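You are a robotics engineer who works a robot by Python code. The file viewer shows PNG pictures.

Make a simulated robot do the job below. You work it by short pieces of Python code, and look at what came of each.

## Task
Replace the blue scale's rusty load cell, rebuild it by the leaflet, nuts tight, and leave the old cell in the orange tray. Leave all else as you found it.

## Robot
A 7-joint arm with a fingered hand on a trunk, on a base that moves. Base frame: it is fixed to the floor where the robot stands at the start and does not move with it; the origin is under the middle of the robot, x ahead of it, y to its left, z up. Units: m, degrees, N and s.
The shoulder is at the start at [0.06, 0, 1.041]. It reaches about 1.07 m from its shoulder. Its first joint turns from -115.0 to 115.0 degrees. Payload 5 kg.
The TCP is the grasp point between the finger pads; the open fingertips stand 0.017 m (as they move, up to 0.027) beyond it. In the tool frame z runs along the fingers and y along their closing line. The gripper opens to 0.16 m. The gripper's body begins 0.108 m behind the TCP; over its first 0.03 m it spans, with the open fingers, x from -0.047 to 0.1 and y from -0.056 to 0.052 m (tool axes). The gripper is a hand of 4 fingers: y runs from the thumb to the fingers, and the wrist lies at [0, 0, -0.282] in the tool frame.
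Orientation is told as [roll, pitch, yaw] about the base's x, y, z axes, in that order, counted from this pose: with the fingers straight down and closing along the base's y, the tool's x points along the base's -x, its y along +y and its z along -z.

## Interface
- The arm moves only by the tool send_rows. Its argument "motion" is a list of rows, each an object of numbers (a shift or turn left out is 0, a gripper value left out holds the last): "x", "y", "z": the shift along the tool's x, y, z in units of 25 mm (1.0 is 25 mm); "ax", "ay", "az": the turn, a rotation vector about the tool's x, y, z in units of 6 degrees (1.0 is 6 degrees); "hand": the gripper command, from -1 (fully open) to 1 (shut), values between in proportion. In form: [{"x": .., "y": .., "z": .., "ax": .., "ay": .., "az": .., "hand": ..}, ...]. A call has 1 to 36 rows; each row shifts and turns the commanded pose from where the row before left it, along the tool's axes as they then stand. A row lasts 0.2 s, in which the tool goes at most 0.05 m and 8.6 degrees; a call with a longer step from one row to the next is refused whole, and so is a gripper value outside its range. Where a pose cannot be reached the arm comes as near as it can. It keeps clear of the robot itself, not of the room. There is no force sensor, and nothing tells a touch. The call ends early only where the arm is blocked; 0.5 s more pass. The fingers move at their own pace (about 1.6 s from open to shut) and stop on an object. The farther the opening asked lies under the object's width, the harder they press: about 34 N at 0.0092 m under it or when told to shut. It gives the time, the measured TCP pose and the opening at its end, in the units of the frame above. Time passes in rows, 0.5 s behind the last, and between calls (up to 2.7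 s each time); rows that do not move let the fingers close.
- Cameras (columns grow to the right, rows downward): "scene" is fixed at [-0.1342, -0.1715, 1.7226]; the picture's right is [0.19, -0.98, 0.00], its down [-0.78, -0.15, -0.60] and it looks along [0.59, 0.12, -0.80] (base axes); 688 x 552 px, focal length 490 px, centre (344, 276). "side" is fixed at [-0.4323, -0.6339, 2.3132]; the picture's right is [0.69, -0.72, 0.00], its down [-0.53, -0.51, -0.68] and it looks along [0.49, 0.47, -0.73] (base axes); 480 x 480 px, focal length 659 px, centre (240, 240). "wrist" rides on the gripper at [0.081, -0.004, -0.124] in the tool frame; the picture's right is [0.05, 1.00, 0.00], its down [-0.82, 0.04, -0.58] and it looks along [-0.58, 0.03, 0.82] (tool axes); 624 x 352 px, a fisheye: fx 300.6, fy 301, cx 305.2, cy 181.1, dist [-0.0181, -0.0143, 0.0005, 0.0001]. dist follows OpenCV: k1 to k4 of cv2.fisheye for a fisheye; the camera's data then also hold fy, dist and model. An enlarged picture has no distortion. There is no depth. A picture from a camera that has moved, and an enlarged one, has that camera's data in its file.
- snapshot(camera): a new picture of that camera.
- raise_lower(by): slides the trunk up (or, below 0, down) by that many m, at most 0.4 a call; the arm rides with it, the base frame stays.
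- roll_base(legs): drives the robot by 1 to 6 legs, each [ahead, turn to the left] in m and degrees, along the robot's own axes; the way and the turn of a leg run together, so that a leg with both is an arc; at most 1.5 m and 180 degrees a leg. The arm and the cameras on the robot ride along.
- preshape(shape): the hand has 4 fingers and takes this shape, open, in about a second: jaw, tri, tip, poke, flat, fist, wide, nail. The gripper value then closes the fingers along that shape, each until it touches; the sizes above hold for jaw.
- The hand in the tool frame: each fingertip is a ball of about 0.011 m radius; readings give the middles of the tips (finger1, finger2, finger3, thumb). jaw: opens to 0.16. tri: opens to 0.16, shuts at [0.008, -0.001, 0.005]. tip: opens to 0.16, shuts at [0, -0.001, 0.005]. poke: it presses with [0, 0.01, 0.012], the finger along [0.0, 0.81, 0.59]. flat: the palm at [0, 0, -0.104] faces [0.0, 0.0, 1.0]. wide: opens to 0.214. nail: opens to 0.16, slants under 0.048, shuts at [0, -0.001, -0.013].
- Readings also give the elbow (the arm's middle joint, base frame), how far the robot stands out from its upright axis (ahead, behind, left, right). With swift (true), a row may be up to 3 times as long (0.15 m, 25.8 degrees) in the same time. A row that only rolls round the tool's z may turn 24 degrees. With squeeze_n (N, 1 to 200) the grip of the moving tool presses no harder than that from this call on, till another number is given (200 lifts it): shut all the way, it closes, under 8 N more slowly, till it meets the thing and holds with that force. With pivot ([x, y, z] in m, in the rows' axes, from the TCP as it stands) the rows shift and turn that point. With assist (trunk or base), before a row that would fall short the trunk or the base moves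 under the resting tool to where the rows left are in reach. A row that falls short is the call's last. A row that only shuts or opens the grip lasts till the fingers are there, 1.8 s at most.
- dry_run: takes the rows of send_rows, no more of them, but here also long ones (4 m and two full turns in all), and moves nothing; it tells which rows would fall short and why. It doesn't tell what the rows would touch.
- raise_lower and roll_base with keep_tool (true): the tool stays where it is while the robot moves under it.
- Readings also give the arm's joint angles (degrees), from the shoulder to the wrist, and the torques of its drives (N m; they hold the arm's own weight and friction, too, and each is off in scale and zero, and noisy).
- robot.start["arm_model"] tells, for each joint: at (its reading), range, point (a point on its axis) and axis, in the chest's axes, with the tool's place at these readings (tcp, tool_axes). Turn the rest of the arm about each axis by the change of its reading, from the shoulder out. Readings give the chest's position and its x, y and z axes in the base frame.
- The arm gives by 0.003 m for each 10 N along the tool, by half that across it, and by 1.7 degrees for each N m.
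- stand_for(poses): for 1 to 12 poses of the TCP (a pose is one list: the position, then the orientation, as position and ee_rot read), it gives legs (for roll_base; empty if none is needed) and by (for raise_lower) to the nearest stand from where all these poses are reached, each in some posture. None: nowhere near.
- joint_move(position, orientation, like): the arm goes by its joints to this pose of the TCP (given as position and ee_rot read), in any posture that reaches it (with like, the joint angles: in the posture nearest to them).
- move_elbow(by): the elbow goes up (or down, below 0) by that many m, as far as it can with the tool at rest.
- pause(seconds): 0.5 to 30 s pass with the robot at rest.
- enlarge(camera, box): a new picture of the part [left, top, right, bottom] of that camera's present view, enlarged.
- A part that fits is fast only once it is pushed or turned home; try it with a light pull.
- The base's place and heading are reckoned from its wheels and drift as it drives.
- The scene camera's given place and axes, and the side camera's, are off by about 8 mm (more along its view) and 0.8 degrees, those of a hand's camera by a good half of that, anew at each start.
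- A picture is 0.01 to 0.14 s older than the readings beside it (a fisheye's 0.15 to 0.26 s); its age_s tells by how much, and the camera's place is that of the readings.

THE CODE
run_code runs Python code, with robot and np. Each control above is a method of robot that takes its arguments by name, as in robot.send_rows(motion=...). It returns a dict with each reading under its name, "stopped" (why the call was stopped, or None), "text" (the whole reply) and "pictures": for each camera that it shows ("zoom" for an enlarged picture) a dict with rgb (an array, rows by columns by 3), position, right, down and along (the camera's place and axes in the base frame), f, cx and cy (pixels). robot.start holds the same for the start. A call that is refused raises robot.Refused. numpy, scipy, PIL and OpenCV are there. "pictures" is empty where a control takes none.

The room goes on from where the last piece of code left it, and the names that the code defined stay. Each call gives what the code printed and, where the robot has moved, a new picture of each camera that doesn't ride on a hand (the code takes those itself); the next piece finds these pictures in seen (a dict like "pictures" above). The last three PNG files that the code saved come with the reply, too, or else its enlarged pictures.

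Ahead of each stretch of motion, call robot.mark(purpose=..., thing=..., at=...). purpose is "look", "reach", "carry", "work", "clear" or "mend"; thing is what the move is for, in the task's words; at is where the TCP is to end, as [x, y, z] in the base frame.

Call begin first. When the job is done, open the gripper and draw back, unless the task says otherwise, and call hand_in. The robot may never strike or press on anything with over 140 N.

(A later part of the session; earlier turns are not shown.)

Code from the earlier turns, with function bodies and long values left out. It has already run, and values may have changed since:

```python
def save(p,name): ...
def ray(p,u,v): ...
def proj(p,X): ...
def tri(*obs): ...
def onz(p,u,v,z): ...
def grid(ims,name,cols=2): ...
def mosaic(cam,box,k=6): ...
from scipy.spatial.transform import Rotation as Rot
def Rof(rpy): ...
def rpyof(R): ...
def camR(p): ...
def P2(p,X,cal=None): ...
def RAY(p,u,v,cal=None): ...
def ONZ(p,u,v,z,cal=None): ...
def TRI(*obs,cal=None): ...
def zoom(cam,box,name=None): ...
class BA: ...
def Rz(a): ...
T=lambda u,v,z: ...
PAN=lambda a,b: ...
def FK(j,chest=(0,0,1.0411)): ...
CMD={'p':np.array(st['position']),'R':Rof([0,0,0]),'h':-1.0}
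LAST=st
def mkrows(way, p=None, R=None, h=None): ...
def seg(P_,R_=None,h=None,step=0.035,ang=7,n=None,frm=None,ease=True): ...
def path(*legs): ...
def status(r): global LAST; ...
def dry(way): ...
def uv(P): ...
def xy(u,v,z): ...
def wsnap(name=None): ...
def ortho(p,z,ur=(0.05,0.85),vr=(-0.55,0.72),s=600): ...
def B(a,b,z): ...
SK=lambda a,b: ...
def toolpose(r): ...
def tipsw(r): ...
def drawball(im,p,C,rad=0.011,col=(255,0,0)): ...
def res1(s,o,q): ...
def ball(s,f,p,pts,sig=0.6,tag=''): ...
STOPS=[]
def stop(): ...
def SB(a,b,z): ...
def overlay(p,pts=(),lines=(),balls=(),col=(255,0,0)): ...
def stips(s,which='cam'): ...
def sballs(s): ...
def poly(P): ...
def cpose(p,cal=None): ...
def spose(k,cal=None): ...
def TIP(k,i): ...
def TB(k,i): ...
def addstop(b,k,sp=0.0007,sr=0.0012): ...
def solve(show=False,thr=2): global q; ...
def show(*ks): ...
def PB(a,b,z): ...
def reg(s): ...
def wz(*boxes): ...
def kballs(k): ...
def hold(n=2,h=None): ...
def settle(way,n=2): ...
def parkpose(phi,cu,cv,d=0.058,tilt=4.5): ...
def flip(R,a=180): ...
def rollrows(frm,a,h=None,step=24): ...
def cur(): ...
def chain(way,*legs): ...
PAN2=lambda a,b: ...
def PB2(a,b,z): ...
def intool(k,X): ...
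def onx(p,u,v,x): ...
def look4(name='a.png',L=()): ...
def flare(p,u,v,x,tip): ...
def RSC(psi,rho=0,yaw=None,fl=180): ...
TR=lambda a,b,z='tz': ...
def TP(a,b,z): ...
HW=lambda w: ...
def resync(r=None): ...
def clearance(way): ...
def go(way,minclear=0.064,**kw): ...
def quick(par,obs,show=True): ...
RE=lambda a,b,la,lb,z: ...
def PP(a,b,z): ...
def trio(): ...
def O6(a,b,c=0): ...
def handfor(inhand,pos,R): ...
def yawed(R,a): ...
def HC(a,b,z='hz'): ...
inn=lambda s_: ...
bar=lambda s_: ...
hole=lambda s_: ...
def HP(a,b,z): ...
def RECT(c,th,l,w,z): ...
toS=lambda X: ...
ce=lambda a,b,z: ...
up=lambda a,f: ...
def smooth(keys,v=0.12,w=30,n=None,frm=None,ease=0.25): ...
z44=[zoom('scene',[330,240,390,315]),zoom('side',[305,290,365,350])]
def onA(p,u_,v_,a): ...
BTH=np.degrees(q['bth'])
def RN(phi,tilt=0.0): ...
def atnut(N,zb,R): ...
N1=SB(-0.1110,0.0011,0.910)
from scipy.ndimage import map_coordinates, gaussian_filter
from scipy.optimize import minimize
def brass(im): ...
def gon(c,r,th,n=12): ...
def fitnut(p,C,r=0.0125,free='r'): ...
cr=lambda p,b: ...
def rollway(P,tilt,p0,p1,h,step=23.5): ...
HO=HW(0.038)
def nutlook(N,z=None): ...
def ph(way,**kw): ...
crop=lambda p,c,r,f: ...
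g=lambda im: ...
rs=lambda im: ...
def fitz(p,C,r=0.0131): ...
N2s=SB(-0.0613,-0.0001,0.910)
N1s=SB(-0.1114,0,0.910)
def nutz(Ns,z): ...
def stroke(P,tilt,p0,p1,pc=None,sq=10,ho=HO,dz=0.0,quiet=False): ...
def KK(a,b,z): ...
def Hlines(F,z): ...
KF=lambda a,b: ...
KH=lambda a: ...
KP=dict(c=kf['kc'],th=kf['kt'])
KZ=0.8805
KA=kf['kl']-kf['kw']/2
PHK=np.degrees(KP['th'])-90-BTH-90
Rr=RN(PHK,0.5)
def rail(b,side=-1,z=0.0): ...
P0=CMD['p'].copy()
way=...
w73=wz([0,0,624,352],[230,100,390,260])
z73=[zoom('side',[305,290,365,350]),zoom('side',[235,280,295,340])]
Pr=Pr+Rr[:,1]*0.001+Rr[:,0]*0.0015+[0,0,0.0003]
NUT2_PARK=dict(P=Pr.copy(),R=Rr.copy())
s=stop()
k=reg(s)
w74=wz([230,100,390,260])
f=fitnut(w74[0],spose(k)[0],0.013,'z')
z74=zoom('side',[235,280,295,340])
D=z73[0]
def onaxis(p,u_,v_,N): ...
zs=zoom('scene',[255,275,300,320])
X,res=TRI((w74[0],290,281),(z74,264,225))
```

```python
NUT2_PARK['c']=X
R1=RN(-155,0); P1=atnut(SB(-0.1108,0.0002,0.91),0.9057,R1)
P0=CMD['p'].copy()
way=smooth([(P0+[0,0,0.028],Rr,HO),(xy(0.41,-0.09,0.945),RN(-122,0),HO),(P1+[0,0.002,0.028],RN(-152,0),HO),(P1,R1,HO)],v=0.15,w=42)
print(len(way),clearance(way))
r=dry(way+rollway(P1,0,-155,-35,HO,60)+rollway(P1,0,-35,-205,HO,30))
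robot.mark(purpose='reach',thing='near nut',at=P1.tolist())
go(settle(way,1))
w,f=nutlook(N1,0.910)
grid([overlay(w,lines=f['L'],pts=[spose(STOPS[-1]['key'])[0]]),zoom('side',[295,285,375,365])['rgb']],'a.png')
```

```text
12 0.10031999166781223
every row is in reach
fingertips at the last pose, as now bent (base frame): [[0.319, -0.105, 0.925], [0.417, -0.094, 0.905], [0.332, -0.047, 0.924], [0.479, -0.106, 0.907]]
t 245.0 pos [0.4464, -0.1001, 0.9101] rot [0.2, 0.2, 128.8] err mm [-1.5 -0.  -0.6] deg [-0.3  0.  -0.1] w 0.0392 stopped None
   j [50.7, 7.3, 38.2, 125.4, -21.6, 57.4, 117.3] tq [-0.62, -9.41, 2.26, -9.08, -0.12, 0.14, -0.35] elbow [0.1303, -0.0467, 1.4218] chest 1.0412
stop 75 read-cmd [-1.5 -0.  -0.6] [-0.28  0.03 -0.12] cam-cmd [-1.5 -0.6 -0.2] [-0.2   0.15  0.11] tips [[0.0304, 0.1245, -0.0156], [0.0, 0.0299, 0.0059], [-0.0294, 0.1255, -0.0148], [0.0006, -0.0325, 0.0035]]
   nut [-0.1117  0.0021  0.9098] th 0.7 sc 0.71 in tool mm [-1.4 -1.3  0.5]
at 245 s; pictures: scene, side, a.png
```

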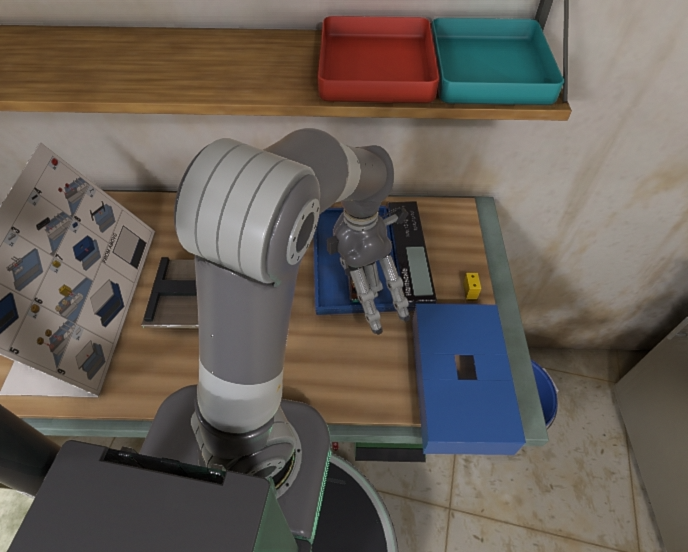

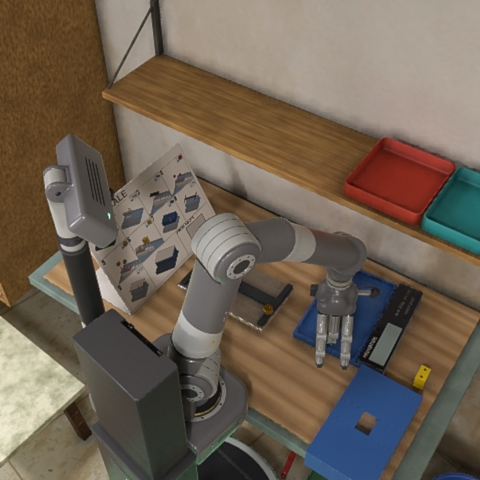

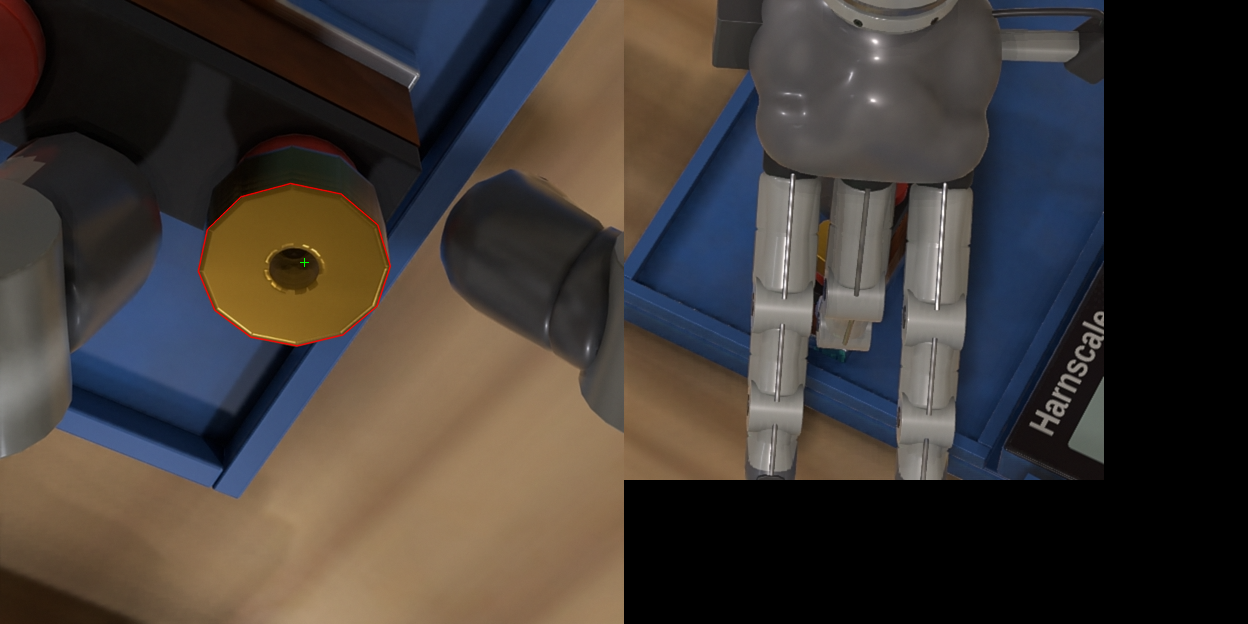

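```python
P1=P1+R1@np.array([-0.001,-0.001,0])
robot.mark(purpose='work',thing='near nut',at=P1.tolist())
go([(P1,R1,HO),(P1,R1,1.0),(P1,R1,1.0)],squeeze_n=22)
w,f=nutlook(N1,0.910)
for a in (4,10,22):
    go([(P1,RN(-155+a,0),1.0)]*2); w,f=nutlook(N1,0.910)
go(rollway(P1,0,-133,-42,1.0))
w,f=nutlook(N1,0.910)
zn,ps=nutz(N1s,0.9103)
grid([rs(overlay(w,lines=f['L'],pts=[spose(STOPS[-1]['key'])[0]])),rs(ps[0]['rgb']),rs(ps[1]['rgb'])],'a.png',3)
```

```text
t 247.1 pos [0.4473, -0.0992, 0.9101] rot [0.2, 0.2, 128.9] err mm [-0.8 -0.5 -0.6] deg [-0.3  0.  -0. ] w 0.0212 stopped None
   j [50.6, 7.3, 38.3, 125.6, -21.5, 57.2, 117.4] tq [-0.74, -9.06, 2.34, -10.22, -0.13, 0.0, -0.35] elbow [0.1303, -0.0467, 1.4218] chest 1.0412
stop 76 read-cmd [-0.8 -0.5 -0.6] [-0.28  0.03 -0.02] cam-cmd [-0.4  0.6 -1.1] [-0.11  0.09  0.2 ] tips [[0.0299, 0.1084, -0.0038], [0.0003, 0.0188, 0.0058], [-0.0296, 0.1099, -0.0027], [-0.0007, -0.0219, 0.0032]]
   nut [-0.1103  0.0014  0.9106] th 30.0 sc 0.6 in tool mm [ 0.5 -0.4 -0.8]
t 247.6 pos [0.4474, -0.0993, 0.91] rot [0.3, 0.1, 132.6] err mm [-0.7 -0.6 -0.7] deg [-0.3  0.2 -0.3] w 0.0212 stopped None
   j [50.8, 7.3, 38.5, 125.5, -21.6, 57.2, 113.7] tq [-1.37, -9.38, 2.71, -10.87, -0.1, -0.36, -0.37] elbow [0.1303, -0.0467, 1.4218] chest 1.0412
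stop 77 read-cmd [-0.7 -0.6 -0.7] [-0.28  0.15 -0.32] cam-cmd [-1. -1. -1.] [-0.23  0.09 -0.11] tips [[0.0303, 0.0964, 0.002], [0.0003, 0.0188, 0.0058], [-0.0294, 0.1005, 0.0032], [-0.0007, -0.0219, 0.0032]]
   nut [-1.108e-01  8.000e-04  9.107e-01] th 3.8 sc 0.6 in tool mm [ 0.4 -0.4 -0.8]
t 248.2 pos [0.4473, -0.0991, 0.9102] rot [0.3, 0.0, 138.8] err mm [-0.8 -0.4 -0.5] deg [-0.2  0.2 -0.1] w 0.0211 stopped None
   j [51.0, 7.3, 38.9, 125.6, -21.8, 57.3, 107.8] tq [-2.33, -9.44, 3.69, -11.38, 0.41, 0.0, -0.41] elbow [0.1306, -0.0461, 1.4205] chest 1.0411
stop 78 read-cmd [-0.8 -0.4 -0.5] [-0.23  0.2  -0.12] cam-cmd [-2.  -1.1 -0.9] [-0.23  0.16 -0.05] tips [[0.0302, 0.0954, 0.0047], [0.0009, 0.0198, 0.006], [-0.0301, 0.0941, 0.0037], [-0.0003, -0.0216, 0.0032]]
   nut [-1.112e-01  7.000e-04  9.109e-01] th 9.7 sc 0.53 in tool mm [ 0.7 -0.2 -0.9]
t 248.7 pos [0.4473, -0.0992, 0.9102] rot [0.2, -0.5, 150.9] err mm [-0.8 -0.5 -0.5] deg [ 0.1  0.5 -0. ] w 0.0211 stopped None
   j [55.4, 8.0, 43.5, 125.3, -22.8, 57.8, 96.3] tq [-1.43, -9.25, 3.74, -12.07, 0.42, -0.2, -0.33] elbow [0.1289, -0.0532, 1.4192] chest 1.0413
stop 79 read-cmd [-0.8 -0.5 -0.5] [ 0.07  0.53 -0.01] cam-cmd [-1.2 -0.2 -0.5] [-0.03  0.41  0.18] tips [[0.0302, 0.0954, 0.0047], [0.0009, 0.0198, 0.006], [-0.0301, 0.0941, 0.0037], [-0.0003, -0.0216, 0.0032]]
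   nut [-0.1109  0.0011  0.9111] th 22.2 sc 0.47 in tool mm [ 0.6 -0.1 -0.9]
t 249.9 pos [0.4477, -0.1004, 0.9105] rot [0.0, 0.1, -118.0] err mm [-0.4 -1.7 -0.2] deg [ 0.1 -0.   0.1] w 0.0208 stopped None
   j [66.0, 9.5, 54.8, 125.5, -25.5, 57.7, 7.7] tq [-2.6, -7.25, 4.75, -11.37, 0.97, 0.02, -0.31] elbow [0.1266, -0.0669, 1.4171] chest 1.041
stop 80 read-cmd [-0.4 -1.7 -0.2] [ 0.09 -0.05  0.08] cam-cmd [-0.3 -0.7  0.8] [ 0.05 -0.05  0.25] tips [[0.0302, 0.0954, 0.0047], [-0.0004, 0.0182, 0.006], [-0.0301, 0.0941, 0.0037], [-0.0003, -0.0216, 0.0032]]
   nut [-1.111e-01  4.000e-04  9.117e-01] th 23.0 sc 0.64 in tool mm [-0.1 -0.1 -0.7]
   z side/scene [array([9.09800e-01, 2.26074e+01, 4.00000e-04, 3.76800e-01]), array([9.10100e-01, 2.38569e+01, 1.00000e-04, 3.87500e-01])]
at 250 s; pictures: scene, side, a.png
```

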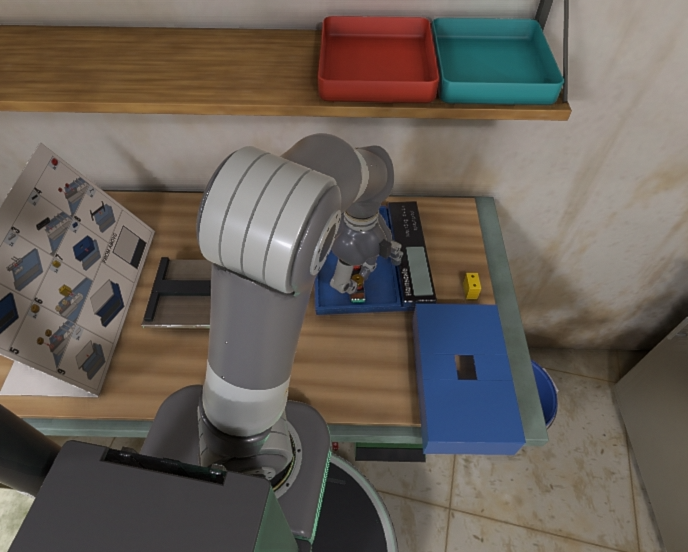

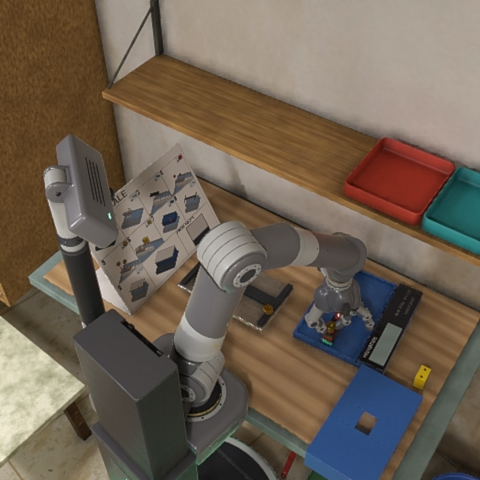

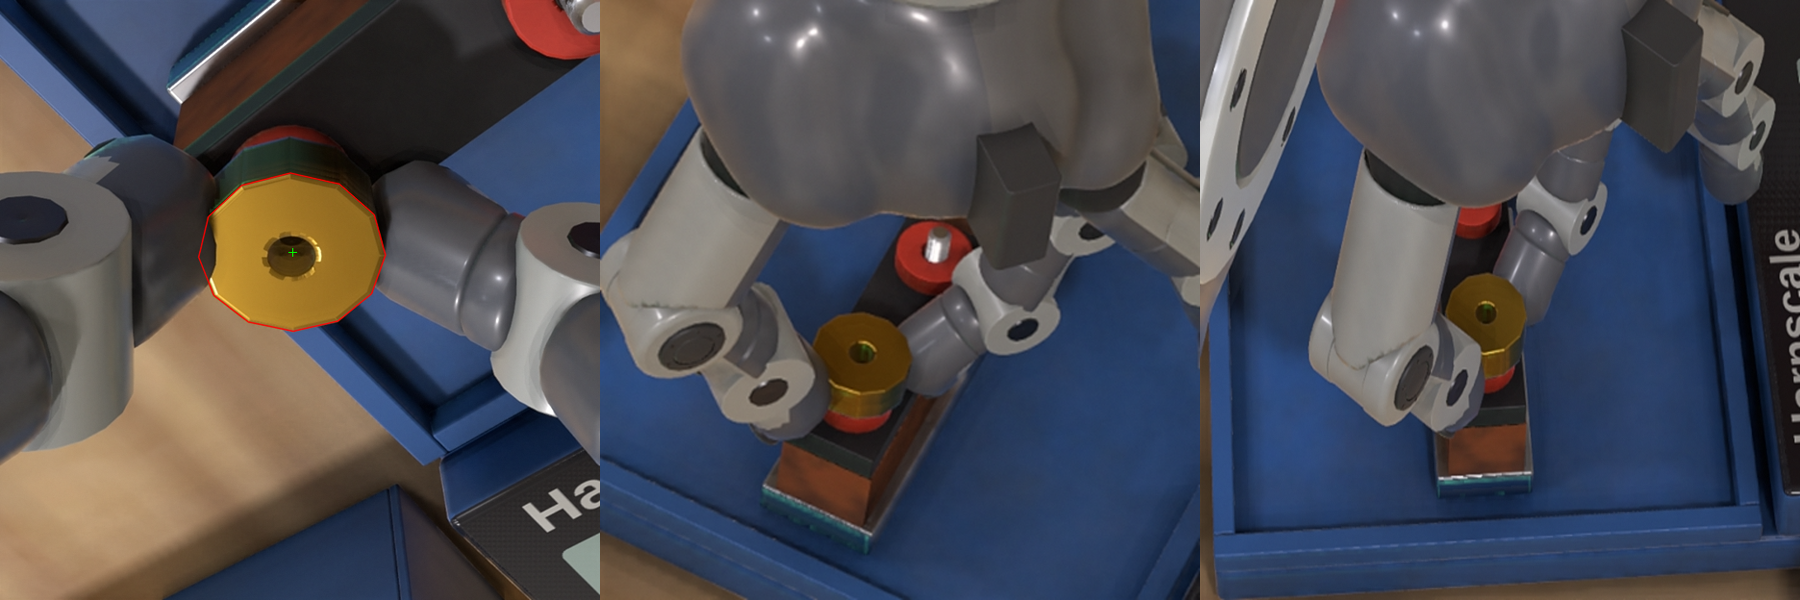

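```python
print('base',fitz(z44[1],N1s),fitz(z44[0],N1s))
def stroke2(P,p0,p1,pc,tilt=0,sq=10,ho=HW(0.036),up=0.003,dz=0.0,quiet=False):
    U=P+[0,0,up]
    way=[(CMD['p'].copy(),CMD['R'].copy(),ho),(U,RN(pc,tilt),ho)]+rollway(U,tilt,pc,p0,ho,23.95)+[(P,RN(p0,tilt),ho),(P,RN(p0,tilt),ho),(P,RN(p0,tilt),1.0)]
    if dz: way+=[(P+[0,0,dz],RN(p0,tilt),1.0)]
    way+=rollway(P+[0,0,dz],tilt,p0,p1,1.0,23.95)
    return go(way,squeeze_n=sq,quiet=quiet)
P1=P1+[0,0,0.0016]
pc=-42
for i in range(2):
    stroke2(P1,-202,-35,pc); pc=-35; P1=P1+[0,0,0.0004]
    w,f=nutlook(N1,0.911); z_,ps=nutz(N1s,zn+0.0005); print('   rise',z_-zn); zn=z_
grid([rs(overlay(w,lines=f['L'],pts=[spose(STOPS[-1]['key'])[0]])),rs(ps[0]['rgb']),rs(ps[1]['rgb'])],'a.png',3)
```

```text
base (np.float64(0.9099838465977971), np.float64(29.864871784303922), np.float64(6.034522571619103e-06), np.float64(0.4942818416940737)) (np.float64(0.9103077081297967), np.float64(29.817485379372187), np.float64(-0.0001671455159073599), np.float64(0.5383354119623908))
t 256.2 pos [0.4463, -0.1018, 0.9126] rot [0.1, -0.2, -111.0] err mm [-1.8 -3.1  0.3] deg [-0.2 -0.   0.1] w 0.021 stopped None
   j [67.2, 9.4, 56.2, 125.5, -26.2, 58.0, 1.1] tq [-2.37, -6.41, 4.97, -10.2, 0.96, 0.16, -0.34] elbow [0.1226, -0.0654, 1.4195] chest 1.0411
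stop 81 read-cmd [-1.8 -3.1  0.3] [-0.22 -0.02  0.09] cam-cmd [-2.3 -1.2 -1.2] [-0.42  0.03  0.19] tips [[0.0302, 0.0954, 0.0047], [0.0004, 0.0214, 0.0058], [-0.0307, 0.0964, 0.004], [0.0002, -0.0217, 0.005]]
   nut [-1.120e-01  6.000e-04  9.118e-01] th 6.7 sc 0.68 in tool mm [1.  0.3 0.1]
   z side/scene [array([9.1020e-01, 8.1996e+00, 4.0000e-04, 4.1680e-01]), array([0.9105, 8.8989, 0.    , 0.3107])]
   rise 0.00045288836590107184
t 262.6 pos [0.4472, -0.0989, 0.914] rot [0.0, -0.2, -110.8] err mm [-0.9 -0.2  1.3] deg [-0.2  0.1  0.3] w 0.0205 stopped None
   j [69.3, 10.0, 58.7, 125.4, -27.0, 58.2, 1.6] tq [-2.05, -6.1, 5.04, -10.13, 1.12, 0.07, -0.29] elbow [0.122, -0.0691, 1.4181] chest 1.0413
stop 82 read-cmd [-0.9 -0.2  1.3] [-0.19  0.07  0.28] cam-cmd [-0.6 -0.9  0.2] [-0.21  0.04  0.5 ] tips [[0.0302, 0.0946, 0.0037], [-0.0006, 0.0203, 0.006], [-0.0299, 0.0954, 0.0052], [0.0002, -0.0217, 0.005]]
   nut [-0.1112  0.0013  0.913 ] th 18.4 sc 0.65 in tool mm [ 0.1 -0.1  0.4]
   z side/scene [array([9.10600e-01, 2.06302e+01, 4.00000e-04, 3.79300e-01]), array([9.1090e-01, 2.0337e+01, 1.0000e-04, 3.1430e-01])]
   rise 0.00038827876636704506
at 263 s; pictures: scene, side, a.png
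```

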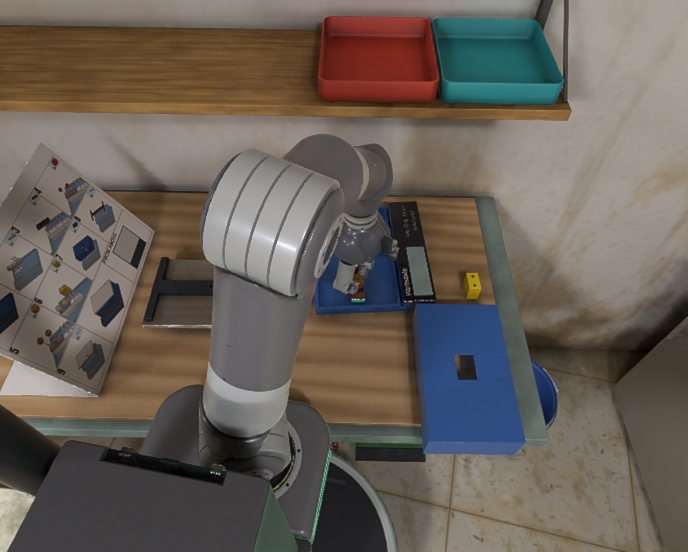

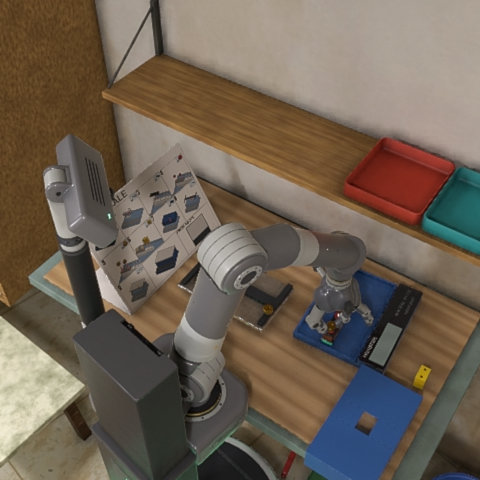

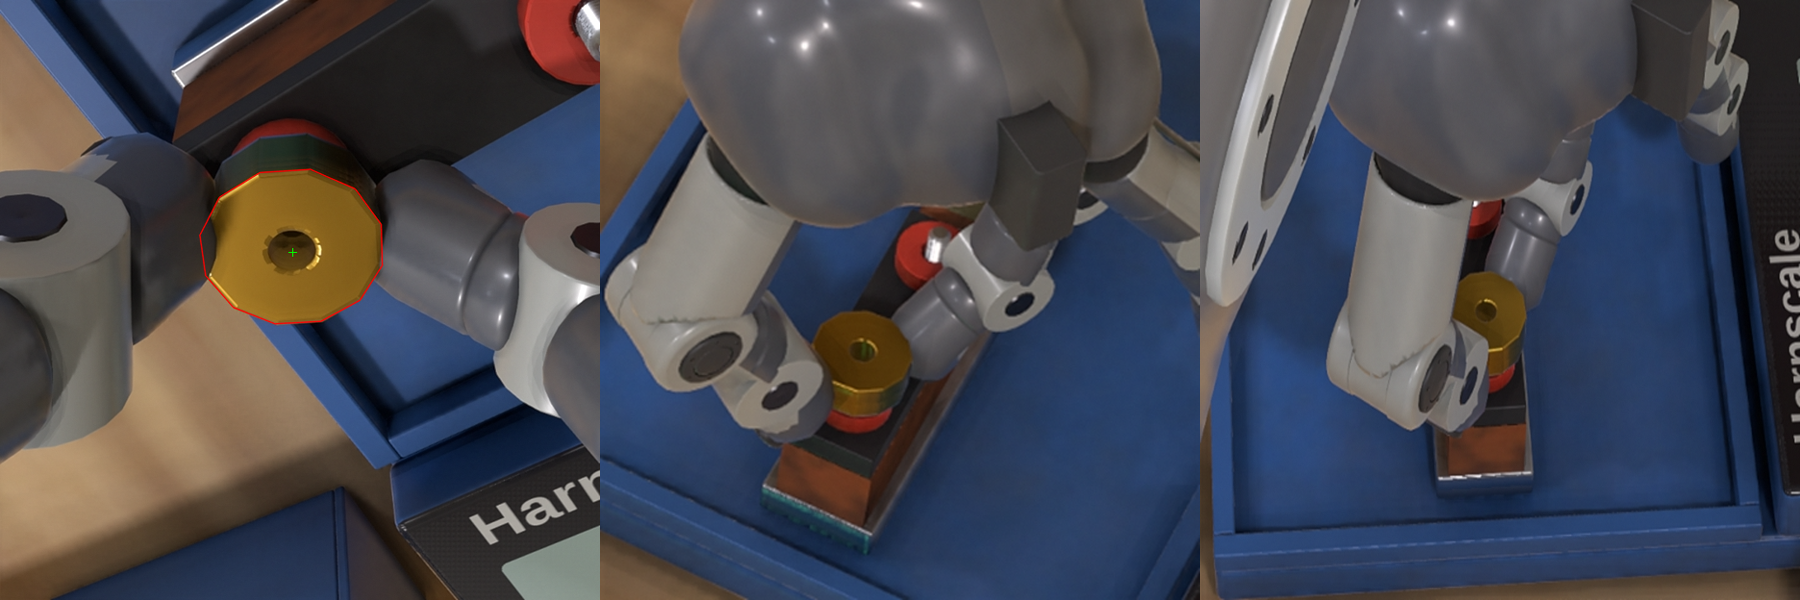

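```python
for i in range(7):
    stroke2(P1,-202,-35,-35,dz=0.0013 if i>=3 else 0,quiet=i<3); P1=P1+[0,0,0.0004]
    z_,ps=nutz(N1s,zn+0.0005); rise=z_-zn; zn=z_; print(i,'   rise',rise)
    if rise>0.0009 or rise<0.0001: break
w,f=nutlook(N1,zn)
grid([rs(overlay(w,lines=f['L'],pts=[spose(STOPS[-1]['key'])[0]])),rs(ps[0]['rgb']),rs(ps[1]['rgb'])],'a.png',3)
```

```text
z side/scene [array([9.11200e-01, 1.04405e+01, 4.00000e-04, 3.88700e-01]), array([9.11500e-01, 1.05094e+01, 1.00000e-04, 3.02900e-01])]
0    rise 0.0005651632412245755
   z side/scene [array([9.1170e-01, 2.9867e+01, 4.0000e-04, 4.1590e-01]), array([ 0.912 , 27.8494,  0.    ,  0.3095])]
1    rise 0.0004711038263057743
   z side/scene [array([9.1210e-01, 6.3779e+00, 4.0000e-04, 4.0580e-01]), array([9.124e-01, 3.251e+00, 1.000e-04, 3.140e-01])]
2    rise 0.0004365760395080853
t 288.3 pos [0.4473, -0.0988, 0.9149] rot [0.1, -0.3, -110.9] err mm [-0.8 -0.1 -0.7] deg [-0.3  0.   0.2] w 0.0194 stopped None
   j [71.8, 10.3, 61.4, 125.3, -27.9, 58.7, 2.3] tq [-1.98, -6.47, 4.21, -11.91, 0.59, -0.13, -0.34] elbow [0.1197, -0.0696, 1.4199] chest 1.0414
   z side/scene [array([9.12600e-01, 2.72441e+01, 5.00000e-04, 3.85900e-01]), array([9.12900e-01, 2.78836e+01, 1.00000e-04, 3.13200e-01])]
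3    rise 0.00045909629114437855
t 294.9 pos [0.4468, -0.0992, 0.915] rot [0.0, -0.1, -110.9] err mm [-1.3 -0.5 -1. ] deg [-0.1  0.   0.2] w 0.0204 stopped None
   j [71.4, 10.2, 60.9, 125.2, -27.5, 58.9, 1.8] tq [-3.56, -6.86, 5.52, -11.37, 1.17, -0.21, -0.3] elbow [0.1204, -0.0735, 1.4194] chest 1.0412
   z side/scene [array([9.13100e-01, 1.56005e+01, 4.00000e-04, 4.11700e-01]), array([9.13400e-01, 1.46291e+01, 1.00000e-04, 2.98000e-01])]
4    rise 0.0005779668476092459
t 301.0 pos [0.4475, -0.0984, 0.9153] rot [0.2, -0.3, -110.7] err mm [-0.6  0.3 -1.1] deg [-0.4 -0.1  0.4] w 0.0198 stopped None
   j [71.6, 10.3, 61.3, 125.2, -27.9, 58.9, 2.1] tq [-2.69, -6.45, 4.38, -10.89, 0.76, -0.11, -0.33] elbow [0.1204, -0.0735, 1.4194] chest 1.0413
   z side/scene [array([9.13600e-01, 2.03877e+01, 4.00000e-04, 3.79100e-01]), array([9.13800e-01, 1.94783e+01, 1.00000e-04, 3.09000e-01])]
5    rise 0.0004203056719661591
t 307.4 pos [0.4472, -0.0987, 0.9171] rot [0.0, -0.3, -110.6] err mm [-0.9 -0.   0.3] deg [-0.3  0.1  0.5] w 0.0216 stopped None
   j [71.0, 10.1, 60.8, 125.0, -27.7, 59.3, 1.7] tq [-2.08, -6.34, 3.95, -9.84, 0.58, 0.24, -0.32] elbow [0.1207, -0.071, 1.4199] chest 1.0412
   z side/scene [array([9.1520e-01, 1.4051e+01, 1.1000e-03, 3.4020e-01]), array([9.15700e-01, 1.73827e+01, 1.00000e-03, 2.36200e-01])]
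6    rise 0.001684063740026498
stop 83 read-cmd [-0.9 -0.   0.3] [-0.28  0.11  0.48] cam-cmd [-0.3  0.  -0.3] [-0.35  0.14  0.64] tips [[0.0306, 0.0943, 0.0042], [0.0004, 0.0197, 0.0054], [-0.0299, 0.0966, 0.0041], [0.0003, -0.0225, 0.0029]]
   nut [-0.1105  0.0034  0.919 ] th 15.7 sc 0.55 in tool mm [ 1.6 -0.7 -2.2]
at 307 s; pictures: scene, side, a.png
```

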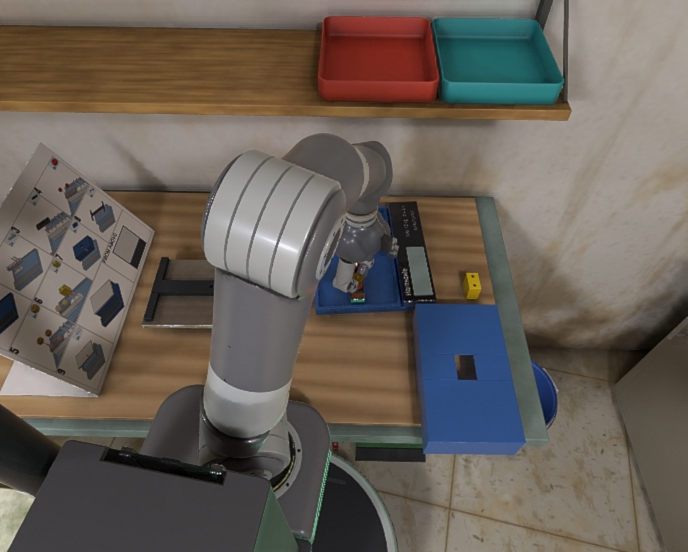

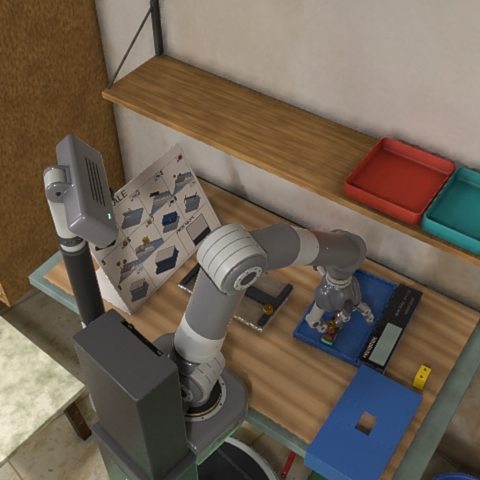

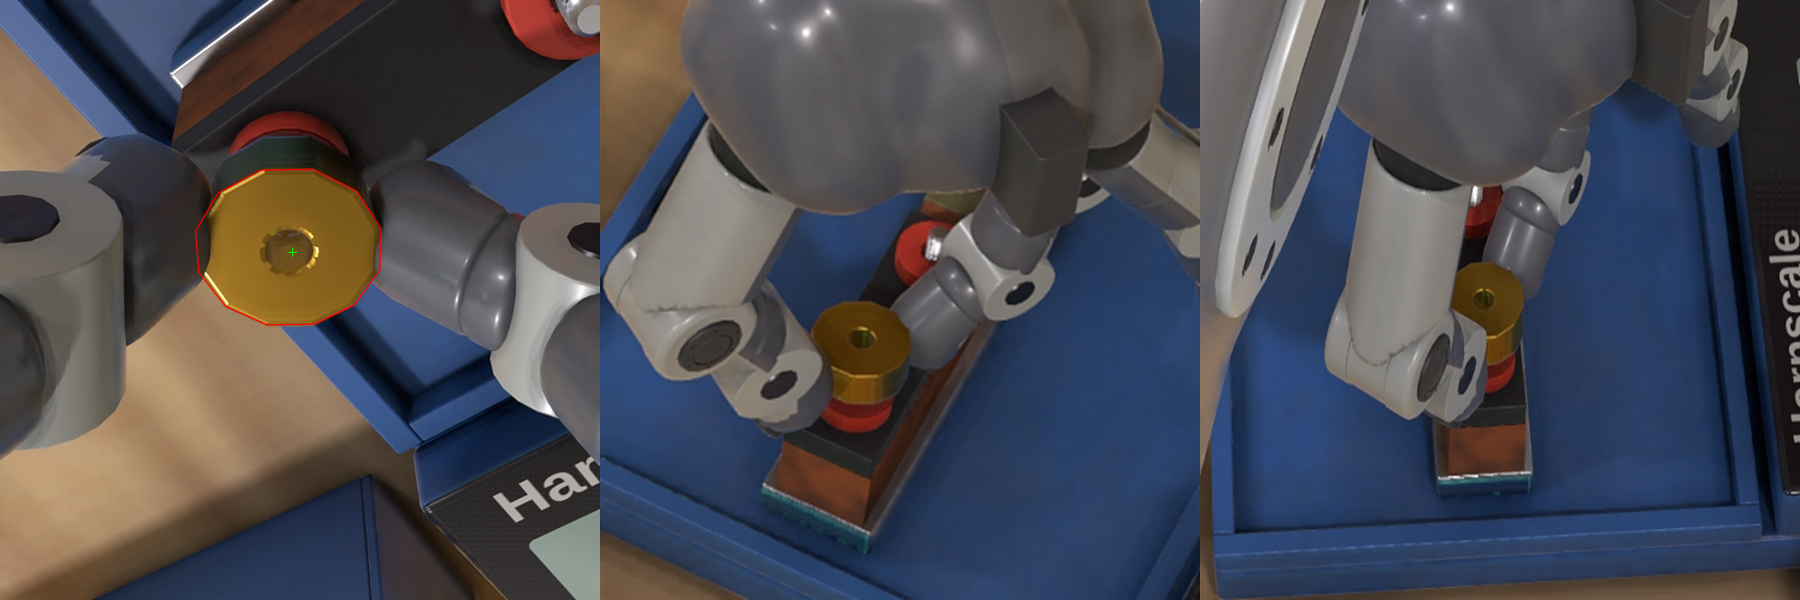

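```python
NUT1_OFF=dict(P=CMD['p'].copy())
Pr=rail(0.068,z=0.0158)+Rr[:,1]*0.0022+Rr[:,0]*0.0012
P0=CMD['p'].copy()
way=smooth([(P0+[0,0,0.009],RN(-36,0),1.0),(P0+xy(-0.010,0.012,0.02),RN(-55,0),1.0),(xy(0.385,-0.08,0.938),RN(-85,0.3),1.0),(Pr+[0,-0.003,0.024],Rr,1.0),(Pr+[0,0,0.006],Rr,1.0)],v=0.14,w=42)
print(len(way),clearance(way)); r=dry(way+[(Pr,Rr,1.0)])
robot.mark(purpose='carry',thing='near nut',at=Pr.tolist())
go(way+[(Pr+[0,0,z],Rr,1.0) for z in (0.003,0.001,0,0)])
s=stop();k=reg(s); w84=wz([230,100,390,260]); z84=zoom('side',[235,280,295,340])
grid([w84[0]['rgb'],z84['rgb']],'a.png')
```

```text
14 0.10164728807615978
every row is in reach
fingertips at the last pose, as now bent (base frame): [[0.398, -0.033, 0.893], [0.355, 0.035, 0.89], [0.34, -0.046, 0.892], [0.348, 0.077, 0.893]]
t 311.1 pos [0.3529, 0.0539, 0.8976] rot [-0.2, 0.4, -169.6] err mm [0.  0.2 1.3] deg [0.2 0.1 0.1] w 0.0216 stopped None
   j [45.0, -12.0, 51.7, 142.4, -0.6, 53.1, 62.3] tq [-0.02, -0.23, -0.76, -9.24, -0.32, -0.02, -0.29] elbow [0.0399, 0.0615, 1.4245] chest 1.0416
stop 84 read-cmd [0.  0.2 1.3] [0.19 0.14 0.06] cam-cmd [-0.1  0.4  0.4] [0.07 0.18 0.21] tips [[0.0304, 0.0938, 0.005], [-0.0002, 0.0189, 0.0066], [-0.0298, 0.0952, 0.0043], [-0.0002, -0.0225, 0.004]]
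at 311 s; pictures: scene, side, a.png
```

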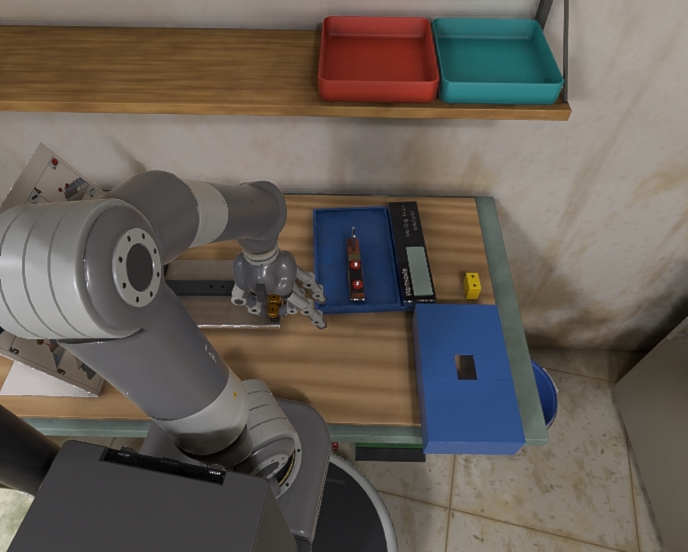

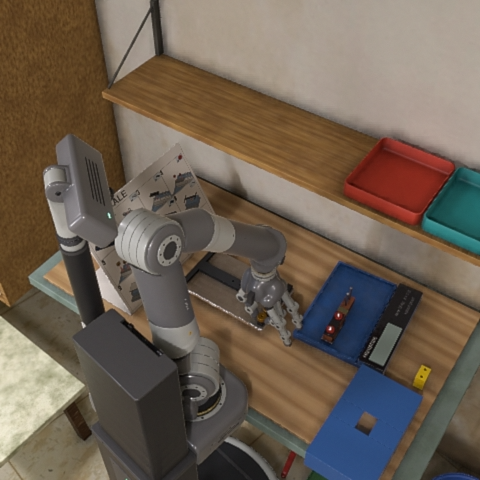

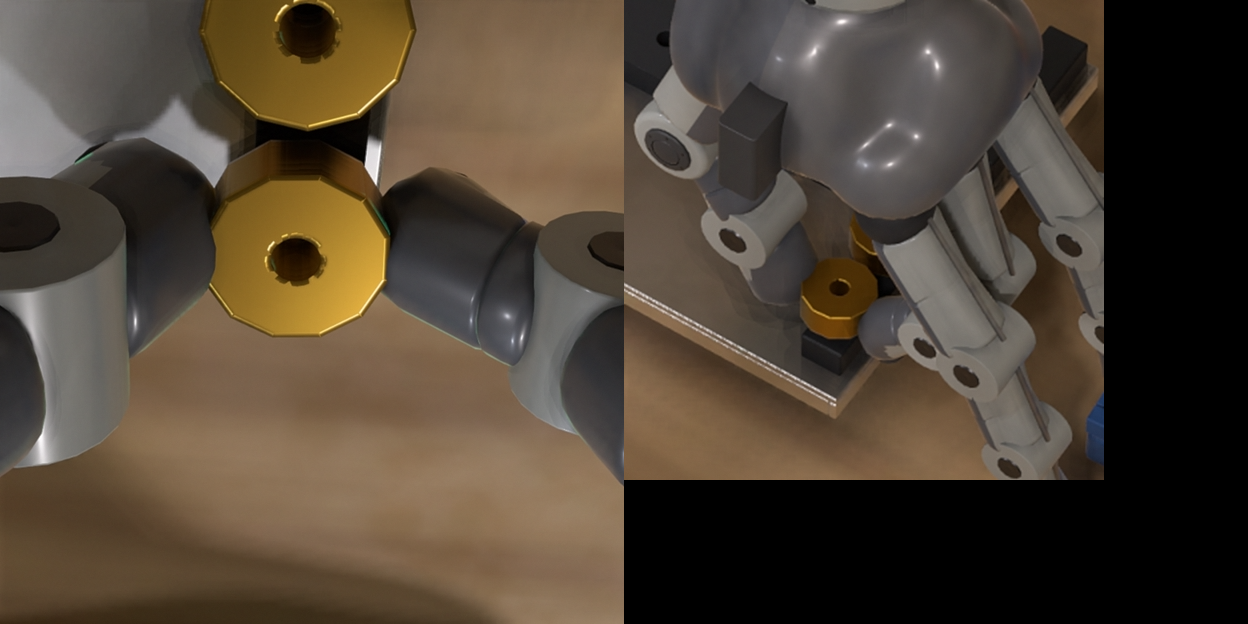

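```python
NUT1_PARK=dict(P=CMD['p'].copy(),R=Rr.copy())
robot.mark(purpose='clear',thing='near nut',at=(CMD['p']+[0,0,0.03]).tolist())
go([(CMD['p'].copy(),Rr,HW(0.038))],quiet=True)
s=stop();k=reg(s); w85=wz([230,100,390,260]); z85=zoom('side',[235,280,295,340])
Rx=lambda d:Rot.from_euler('x',d,degrees=True).as_matrix()
def RL(phi,tilt): return RN(phi,tilt)@Rx(-3.0)
def atp(C,R): return np.asarray(C,float)-R@np.array([0,-0.001,0.005])
S2=SB(-0.0607,0.0007,0.8968); S1=SB(-0.1108,0.0007,0.8968)
Rs=RL(-90,4.5); Ps=atp(S2,Rs)
P0=CMD['p'].copy()
way=smooth([(P0+[0,0,0.026],Rr,None),(xy(0.40,-0.08,0.94),RL(-92,2),HW(0.036)),(Ps+xy(-0.012,0.003,0.028),Rs,HW(0.035)),(Ps+[0,0,0.012],Rs,HW(0.034))],v=0.16,w=42)
print(len(way),clearance(way))
robot.mark(purpose='reach',thing='far red spacer',at=Ps.tolist())
go(settle(way,1))
s=stop();k=reg(s); w86=wz([0,0,624,352],[230,100,390,260])
grid([w85[0]['rgb'],z85['rgb'],w86[0]['rgb'],overlay(w86[1],pts=[S2,S1],balls=kballs(k))],'a.png')
```

```text
stop 85 read-cmd [0.1 0.2 1.3] [0.19 0.14 0.06] cam-cmd [-0.1  0.3  0.5] [0.07 0.18 0.21] tips [[0.03, 0.1219, -0.0123], [0.0001, 0.0288, 0.0062], [-0.0298, 0.1237, -0.0141], [-0.0001, -0.0315, 0.0039]]
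11 0.08141414006403433
t 315.2 pos [0.4949, -0.0862, 0.9148] rot [3.5, 4.3, -166.2] err mm [-1.3  2.1  1. ] deg [-0.2  0.1 -0.1] w 0.0355 stopped None
   j [42.3, 9.2, 34.2, 122.5, -23.4, 52.3, 60.3] tq [-0.05, -11.52, 2.05, -10.1, -0.22, -0.18, -0.28] elbow [0.1422, -0.0467, 1.4177] chest 1.0407
stop 86 read-cmd [-1.3  2.1  1. ] [-0.19  0.15 -0.14] cam-cmd [-1.4  1.6 -0. ] [-0.24  0.18  0.  ] tips [[0.0297, 0.125, -0.015], [0.0001, 0.0279, 0.0056], [-0.0296, 0.1239, -0.015], [0.0001, -0.0304, 0.0039]]
at 315 s; pictures: scene, side, a.png
```

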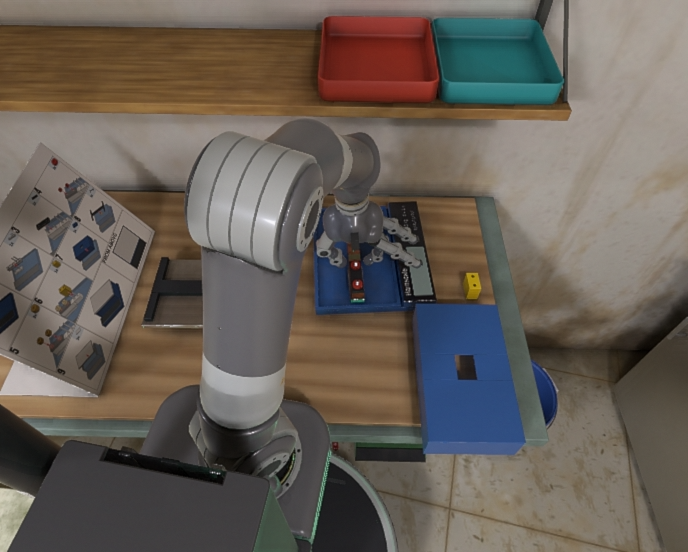

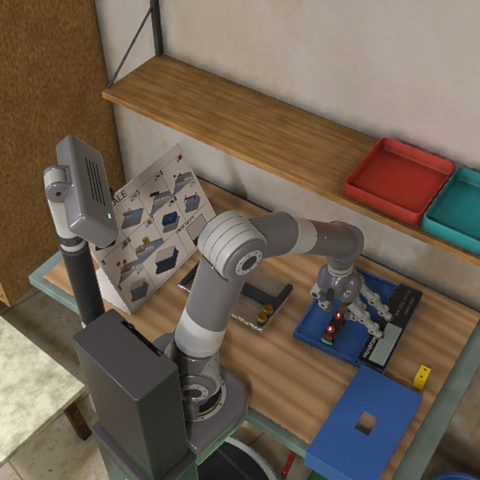

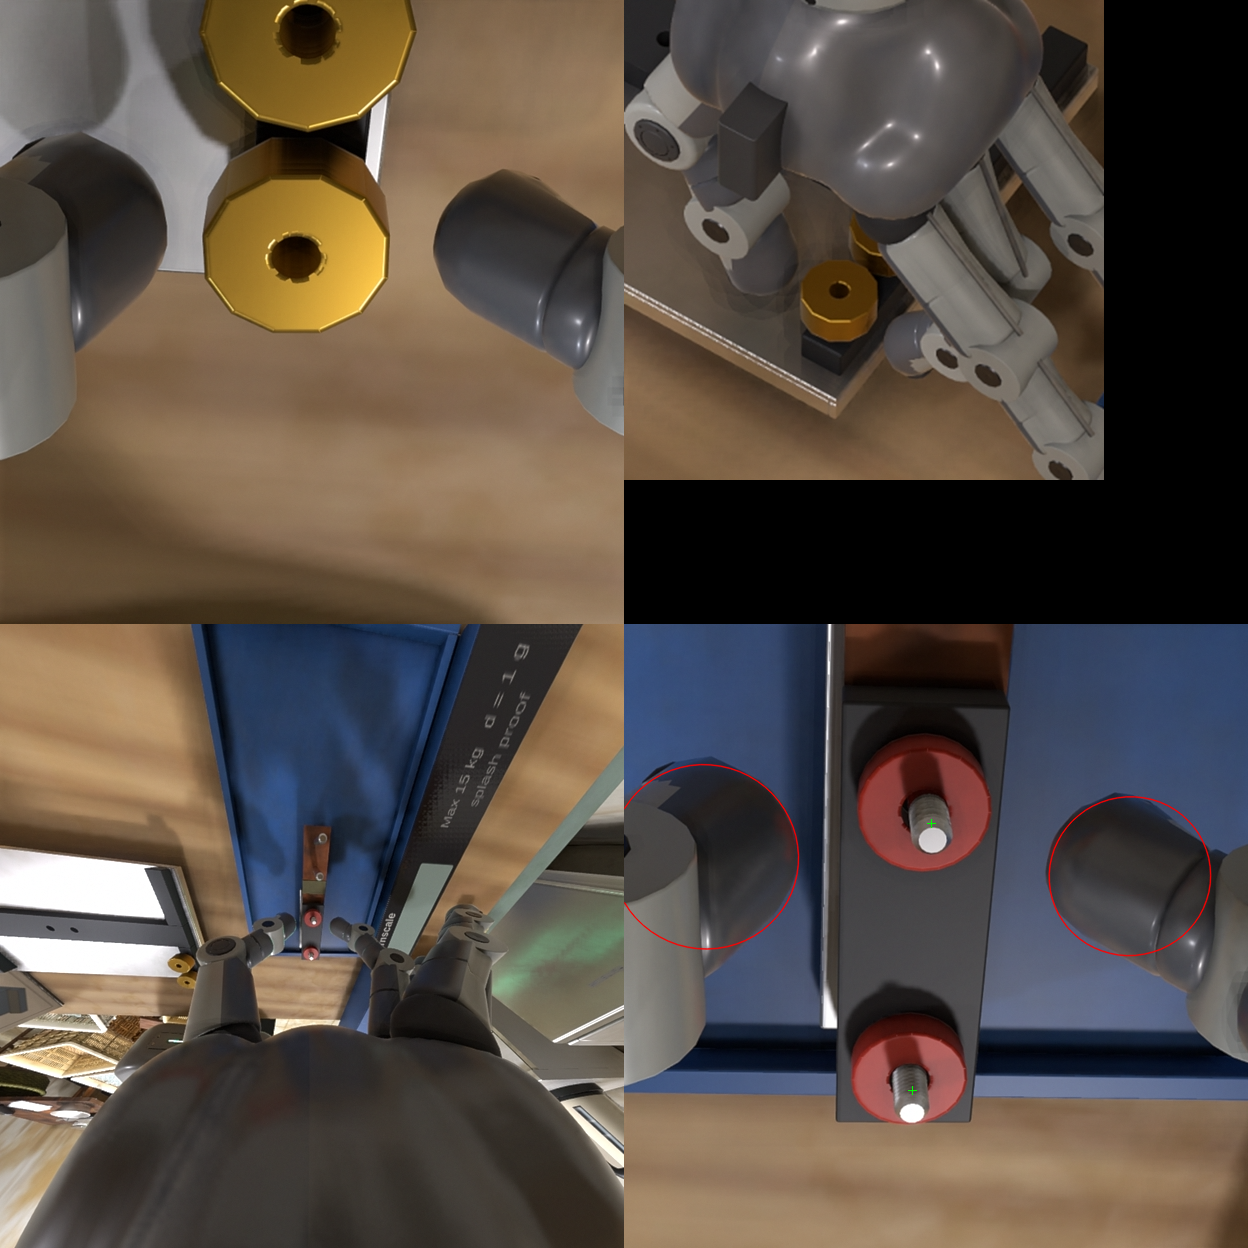

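```python
z86=[zoom('scene',[330,240,390,315]),zoom('side',[305,290,365,350])]
def fitcirc(p,C,r,chan,free=('x','y','r'),d=0.0003,sig=40):
    G=gaussian_filter(chan(p['rgb'].astype(float)),0.8); a=np.linspace(0,2*np.pi,72,endpoint=False); U=np.c_[np.cos(a),np.sin(a),0*a]
    x0=np.r_[C,r]; idx=[dict(x=0,y=1,z=2,r=3)[f] for f in free]
    def sc(y,d):
        x=x0.copy(); x[idx]=y*1e-3; o=[map_coordinates(G,(P2(p,x[:3]+U*(x[3]+dr))-0.5).T[::-1],order=1,mode='nearest') for dr in(-d,d)]
        return -np.mean(np.tanh((o[0]-o[1])/sig))
    y=x0[idx]*1e3
    for dd in (4*d,2*d,d): y=minimize(lambda y:sc(y,dd),y,method='Nelder-Mead',options=dict(xatol=0.005,fatol=1e-5,initial_simplex=np.vstack([y,y+np.eye(len(y))*dd*800]))).x
    x=x0.copy(); x[idx]=y*1e-3; return dict(c=x[:3],r=x[3],score=-sc(y,d),L=poly(list(x[:3]+U[::3]*x[3])))
red=lambda f:f[...,0]-0.5*f[...,1]-0.5*f[...,2]; lum=lambda f:f.mean(-1)
X2,res=TRI((w86[1],309,216),(z73[0],272,188)); print('stud2',toS(X2),res)
print('stud1',toS(ONZ(w86[1],288,488,X2[2])))
print('spacers',toS(ONZ(w86[1],301,189,0.8955)),toS(ONZ(w86[1],285,460,0.8955)),np.linalg.norm(ONZ(w86[1],235,186,0.8955)-ONZ(w86[1],367,191,0.8955)))
print('plate',[toS(ONZ(w86[1],*px,0.889)) for px in((219,77),(385,85),(347,497),(212,497))])
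grid([overlay(p,pts=[X2,ONZ(w86[1],288,488,X2[2])]) for p in z86],'a.png')
```

```text
stud2 [-6.080e-02  6.000e-04  9.022e-01] [array([ 1.5, -0.3]), array([-0.7, -0.2])]
stud1 [-0.111   0.001   0.9022]
spacers [-0.0597  0.0016  0.8955] [-0.1104  0.0012  0.8955] 0.019591292698502523
plate [array([-0.0453,  0.0141,  0.889 ]), array([-0.0456, -0.0103,  0.889 ]), array([-0.1239, -0.0113,  0.889 ]), array([-0.1242,  0.0134,  0.889 ])]
at 315 s; pictures: a.png
```

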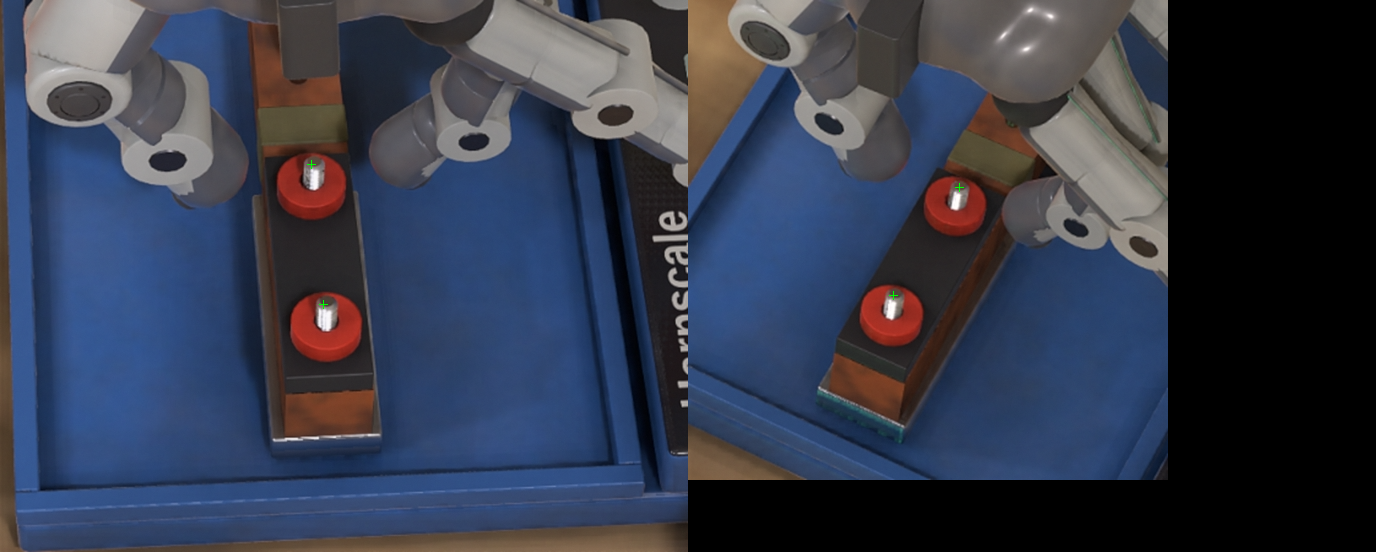

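```python
W=w86[1];S_,D_=z86
for nm,o in (('sp2',[(W,301,189),(S_,311,181),(D_,267,202)]),('sp1',[(W,285,460),(S_,326,320),(D_,203,311)]),('pl nl',[(W,212,497),(S_,285,378),(D_,149,339)]),('pl nr',[(W,347,497),(S_,373,374),(D_,220,368)]),('pl fr',[(W,385,85),(S_,349,152),(D_,317,197)]),('stud2',[(W,309,216),(S_,314,164),(D_,272,188)]),('stud1',[(W,288,488),(S_,327,304),(D_,207,296)])):
    X,res=TRI(*o); print(nm,toS(X),res)
print(spose('s86')[0]-CMD['p'])
```

```text
sp2 [-0.0605  0.0011  0.8939] [array([2.4, 0.4]), array([-1.6,  0.7]), array([ 0.6, -0.4])]
sp1 [-1.113e-01  7.000e-04  8.945e-01] [array([2.2, 0.4]), array([-1.9,  1.5]), array([ 0.9, -0.9])]
pl nl [-0.1255  0.013   0.8875] [array([2.3, 0. ]), array([-1. ,  0.9]), array([-0. , -0.8])]
pl nr [-0.1251 -0.0119  0.8876] [array([ 2.3, -0. ]), array([-1.2, -0.9]), array([-0.7,  0.8])]
pl fr [-0.0459 -0.0111  0.8881] [array([4.5, 0.4]), array([-2.5,  1.2]), array([ 0.6, -0.6])]
stud2 [-6.080e-02  4.000e-04  9.024e-01] [array([3. , 0.1]), array([-1.4,  0.4]), array([-0. , -0.2])]
stud1 [-1.110e-01  5.000e-04  9.022e-01] [array([2.7, 0.2]), array([-1.6,  0.5]), array([ 0.1, -0.2])]
[-0.00137009  0.00187831  0.00047727]
at 315 s; pictures: none, as the robot has not moved
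```

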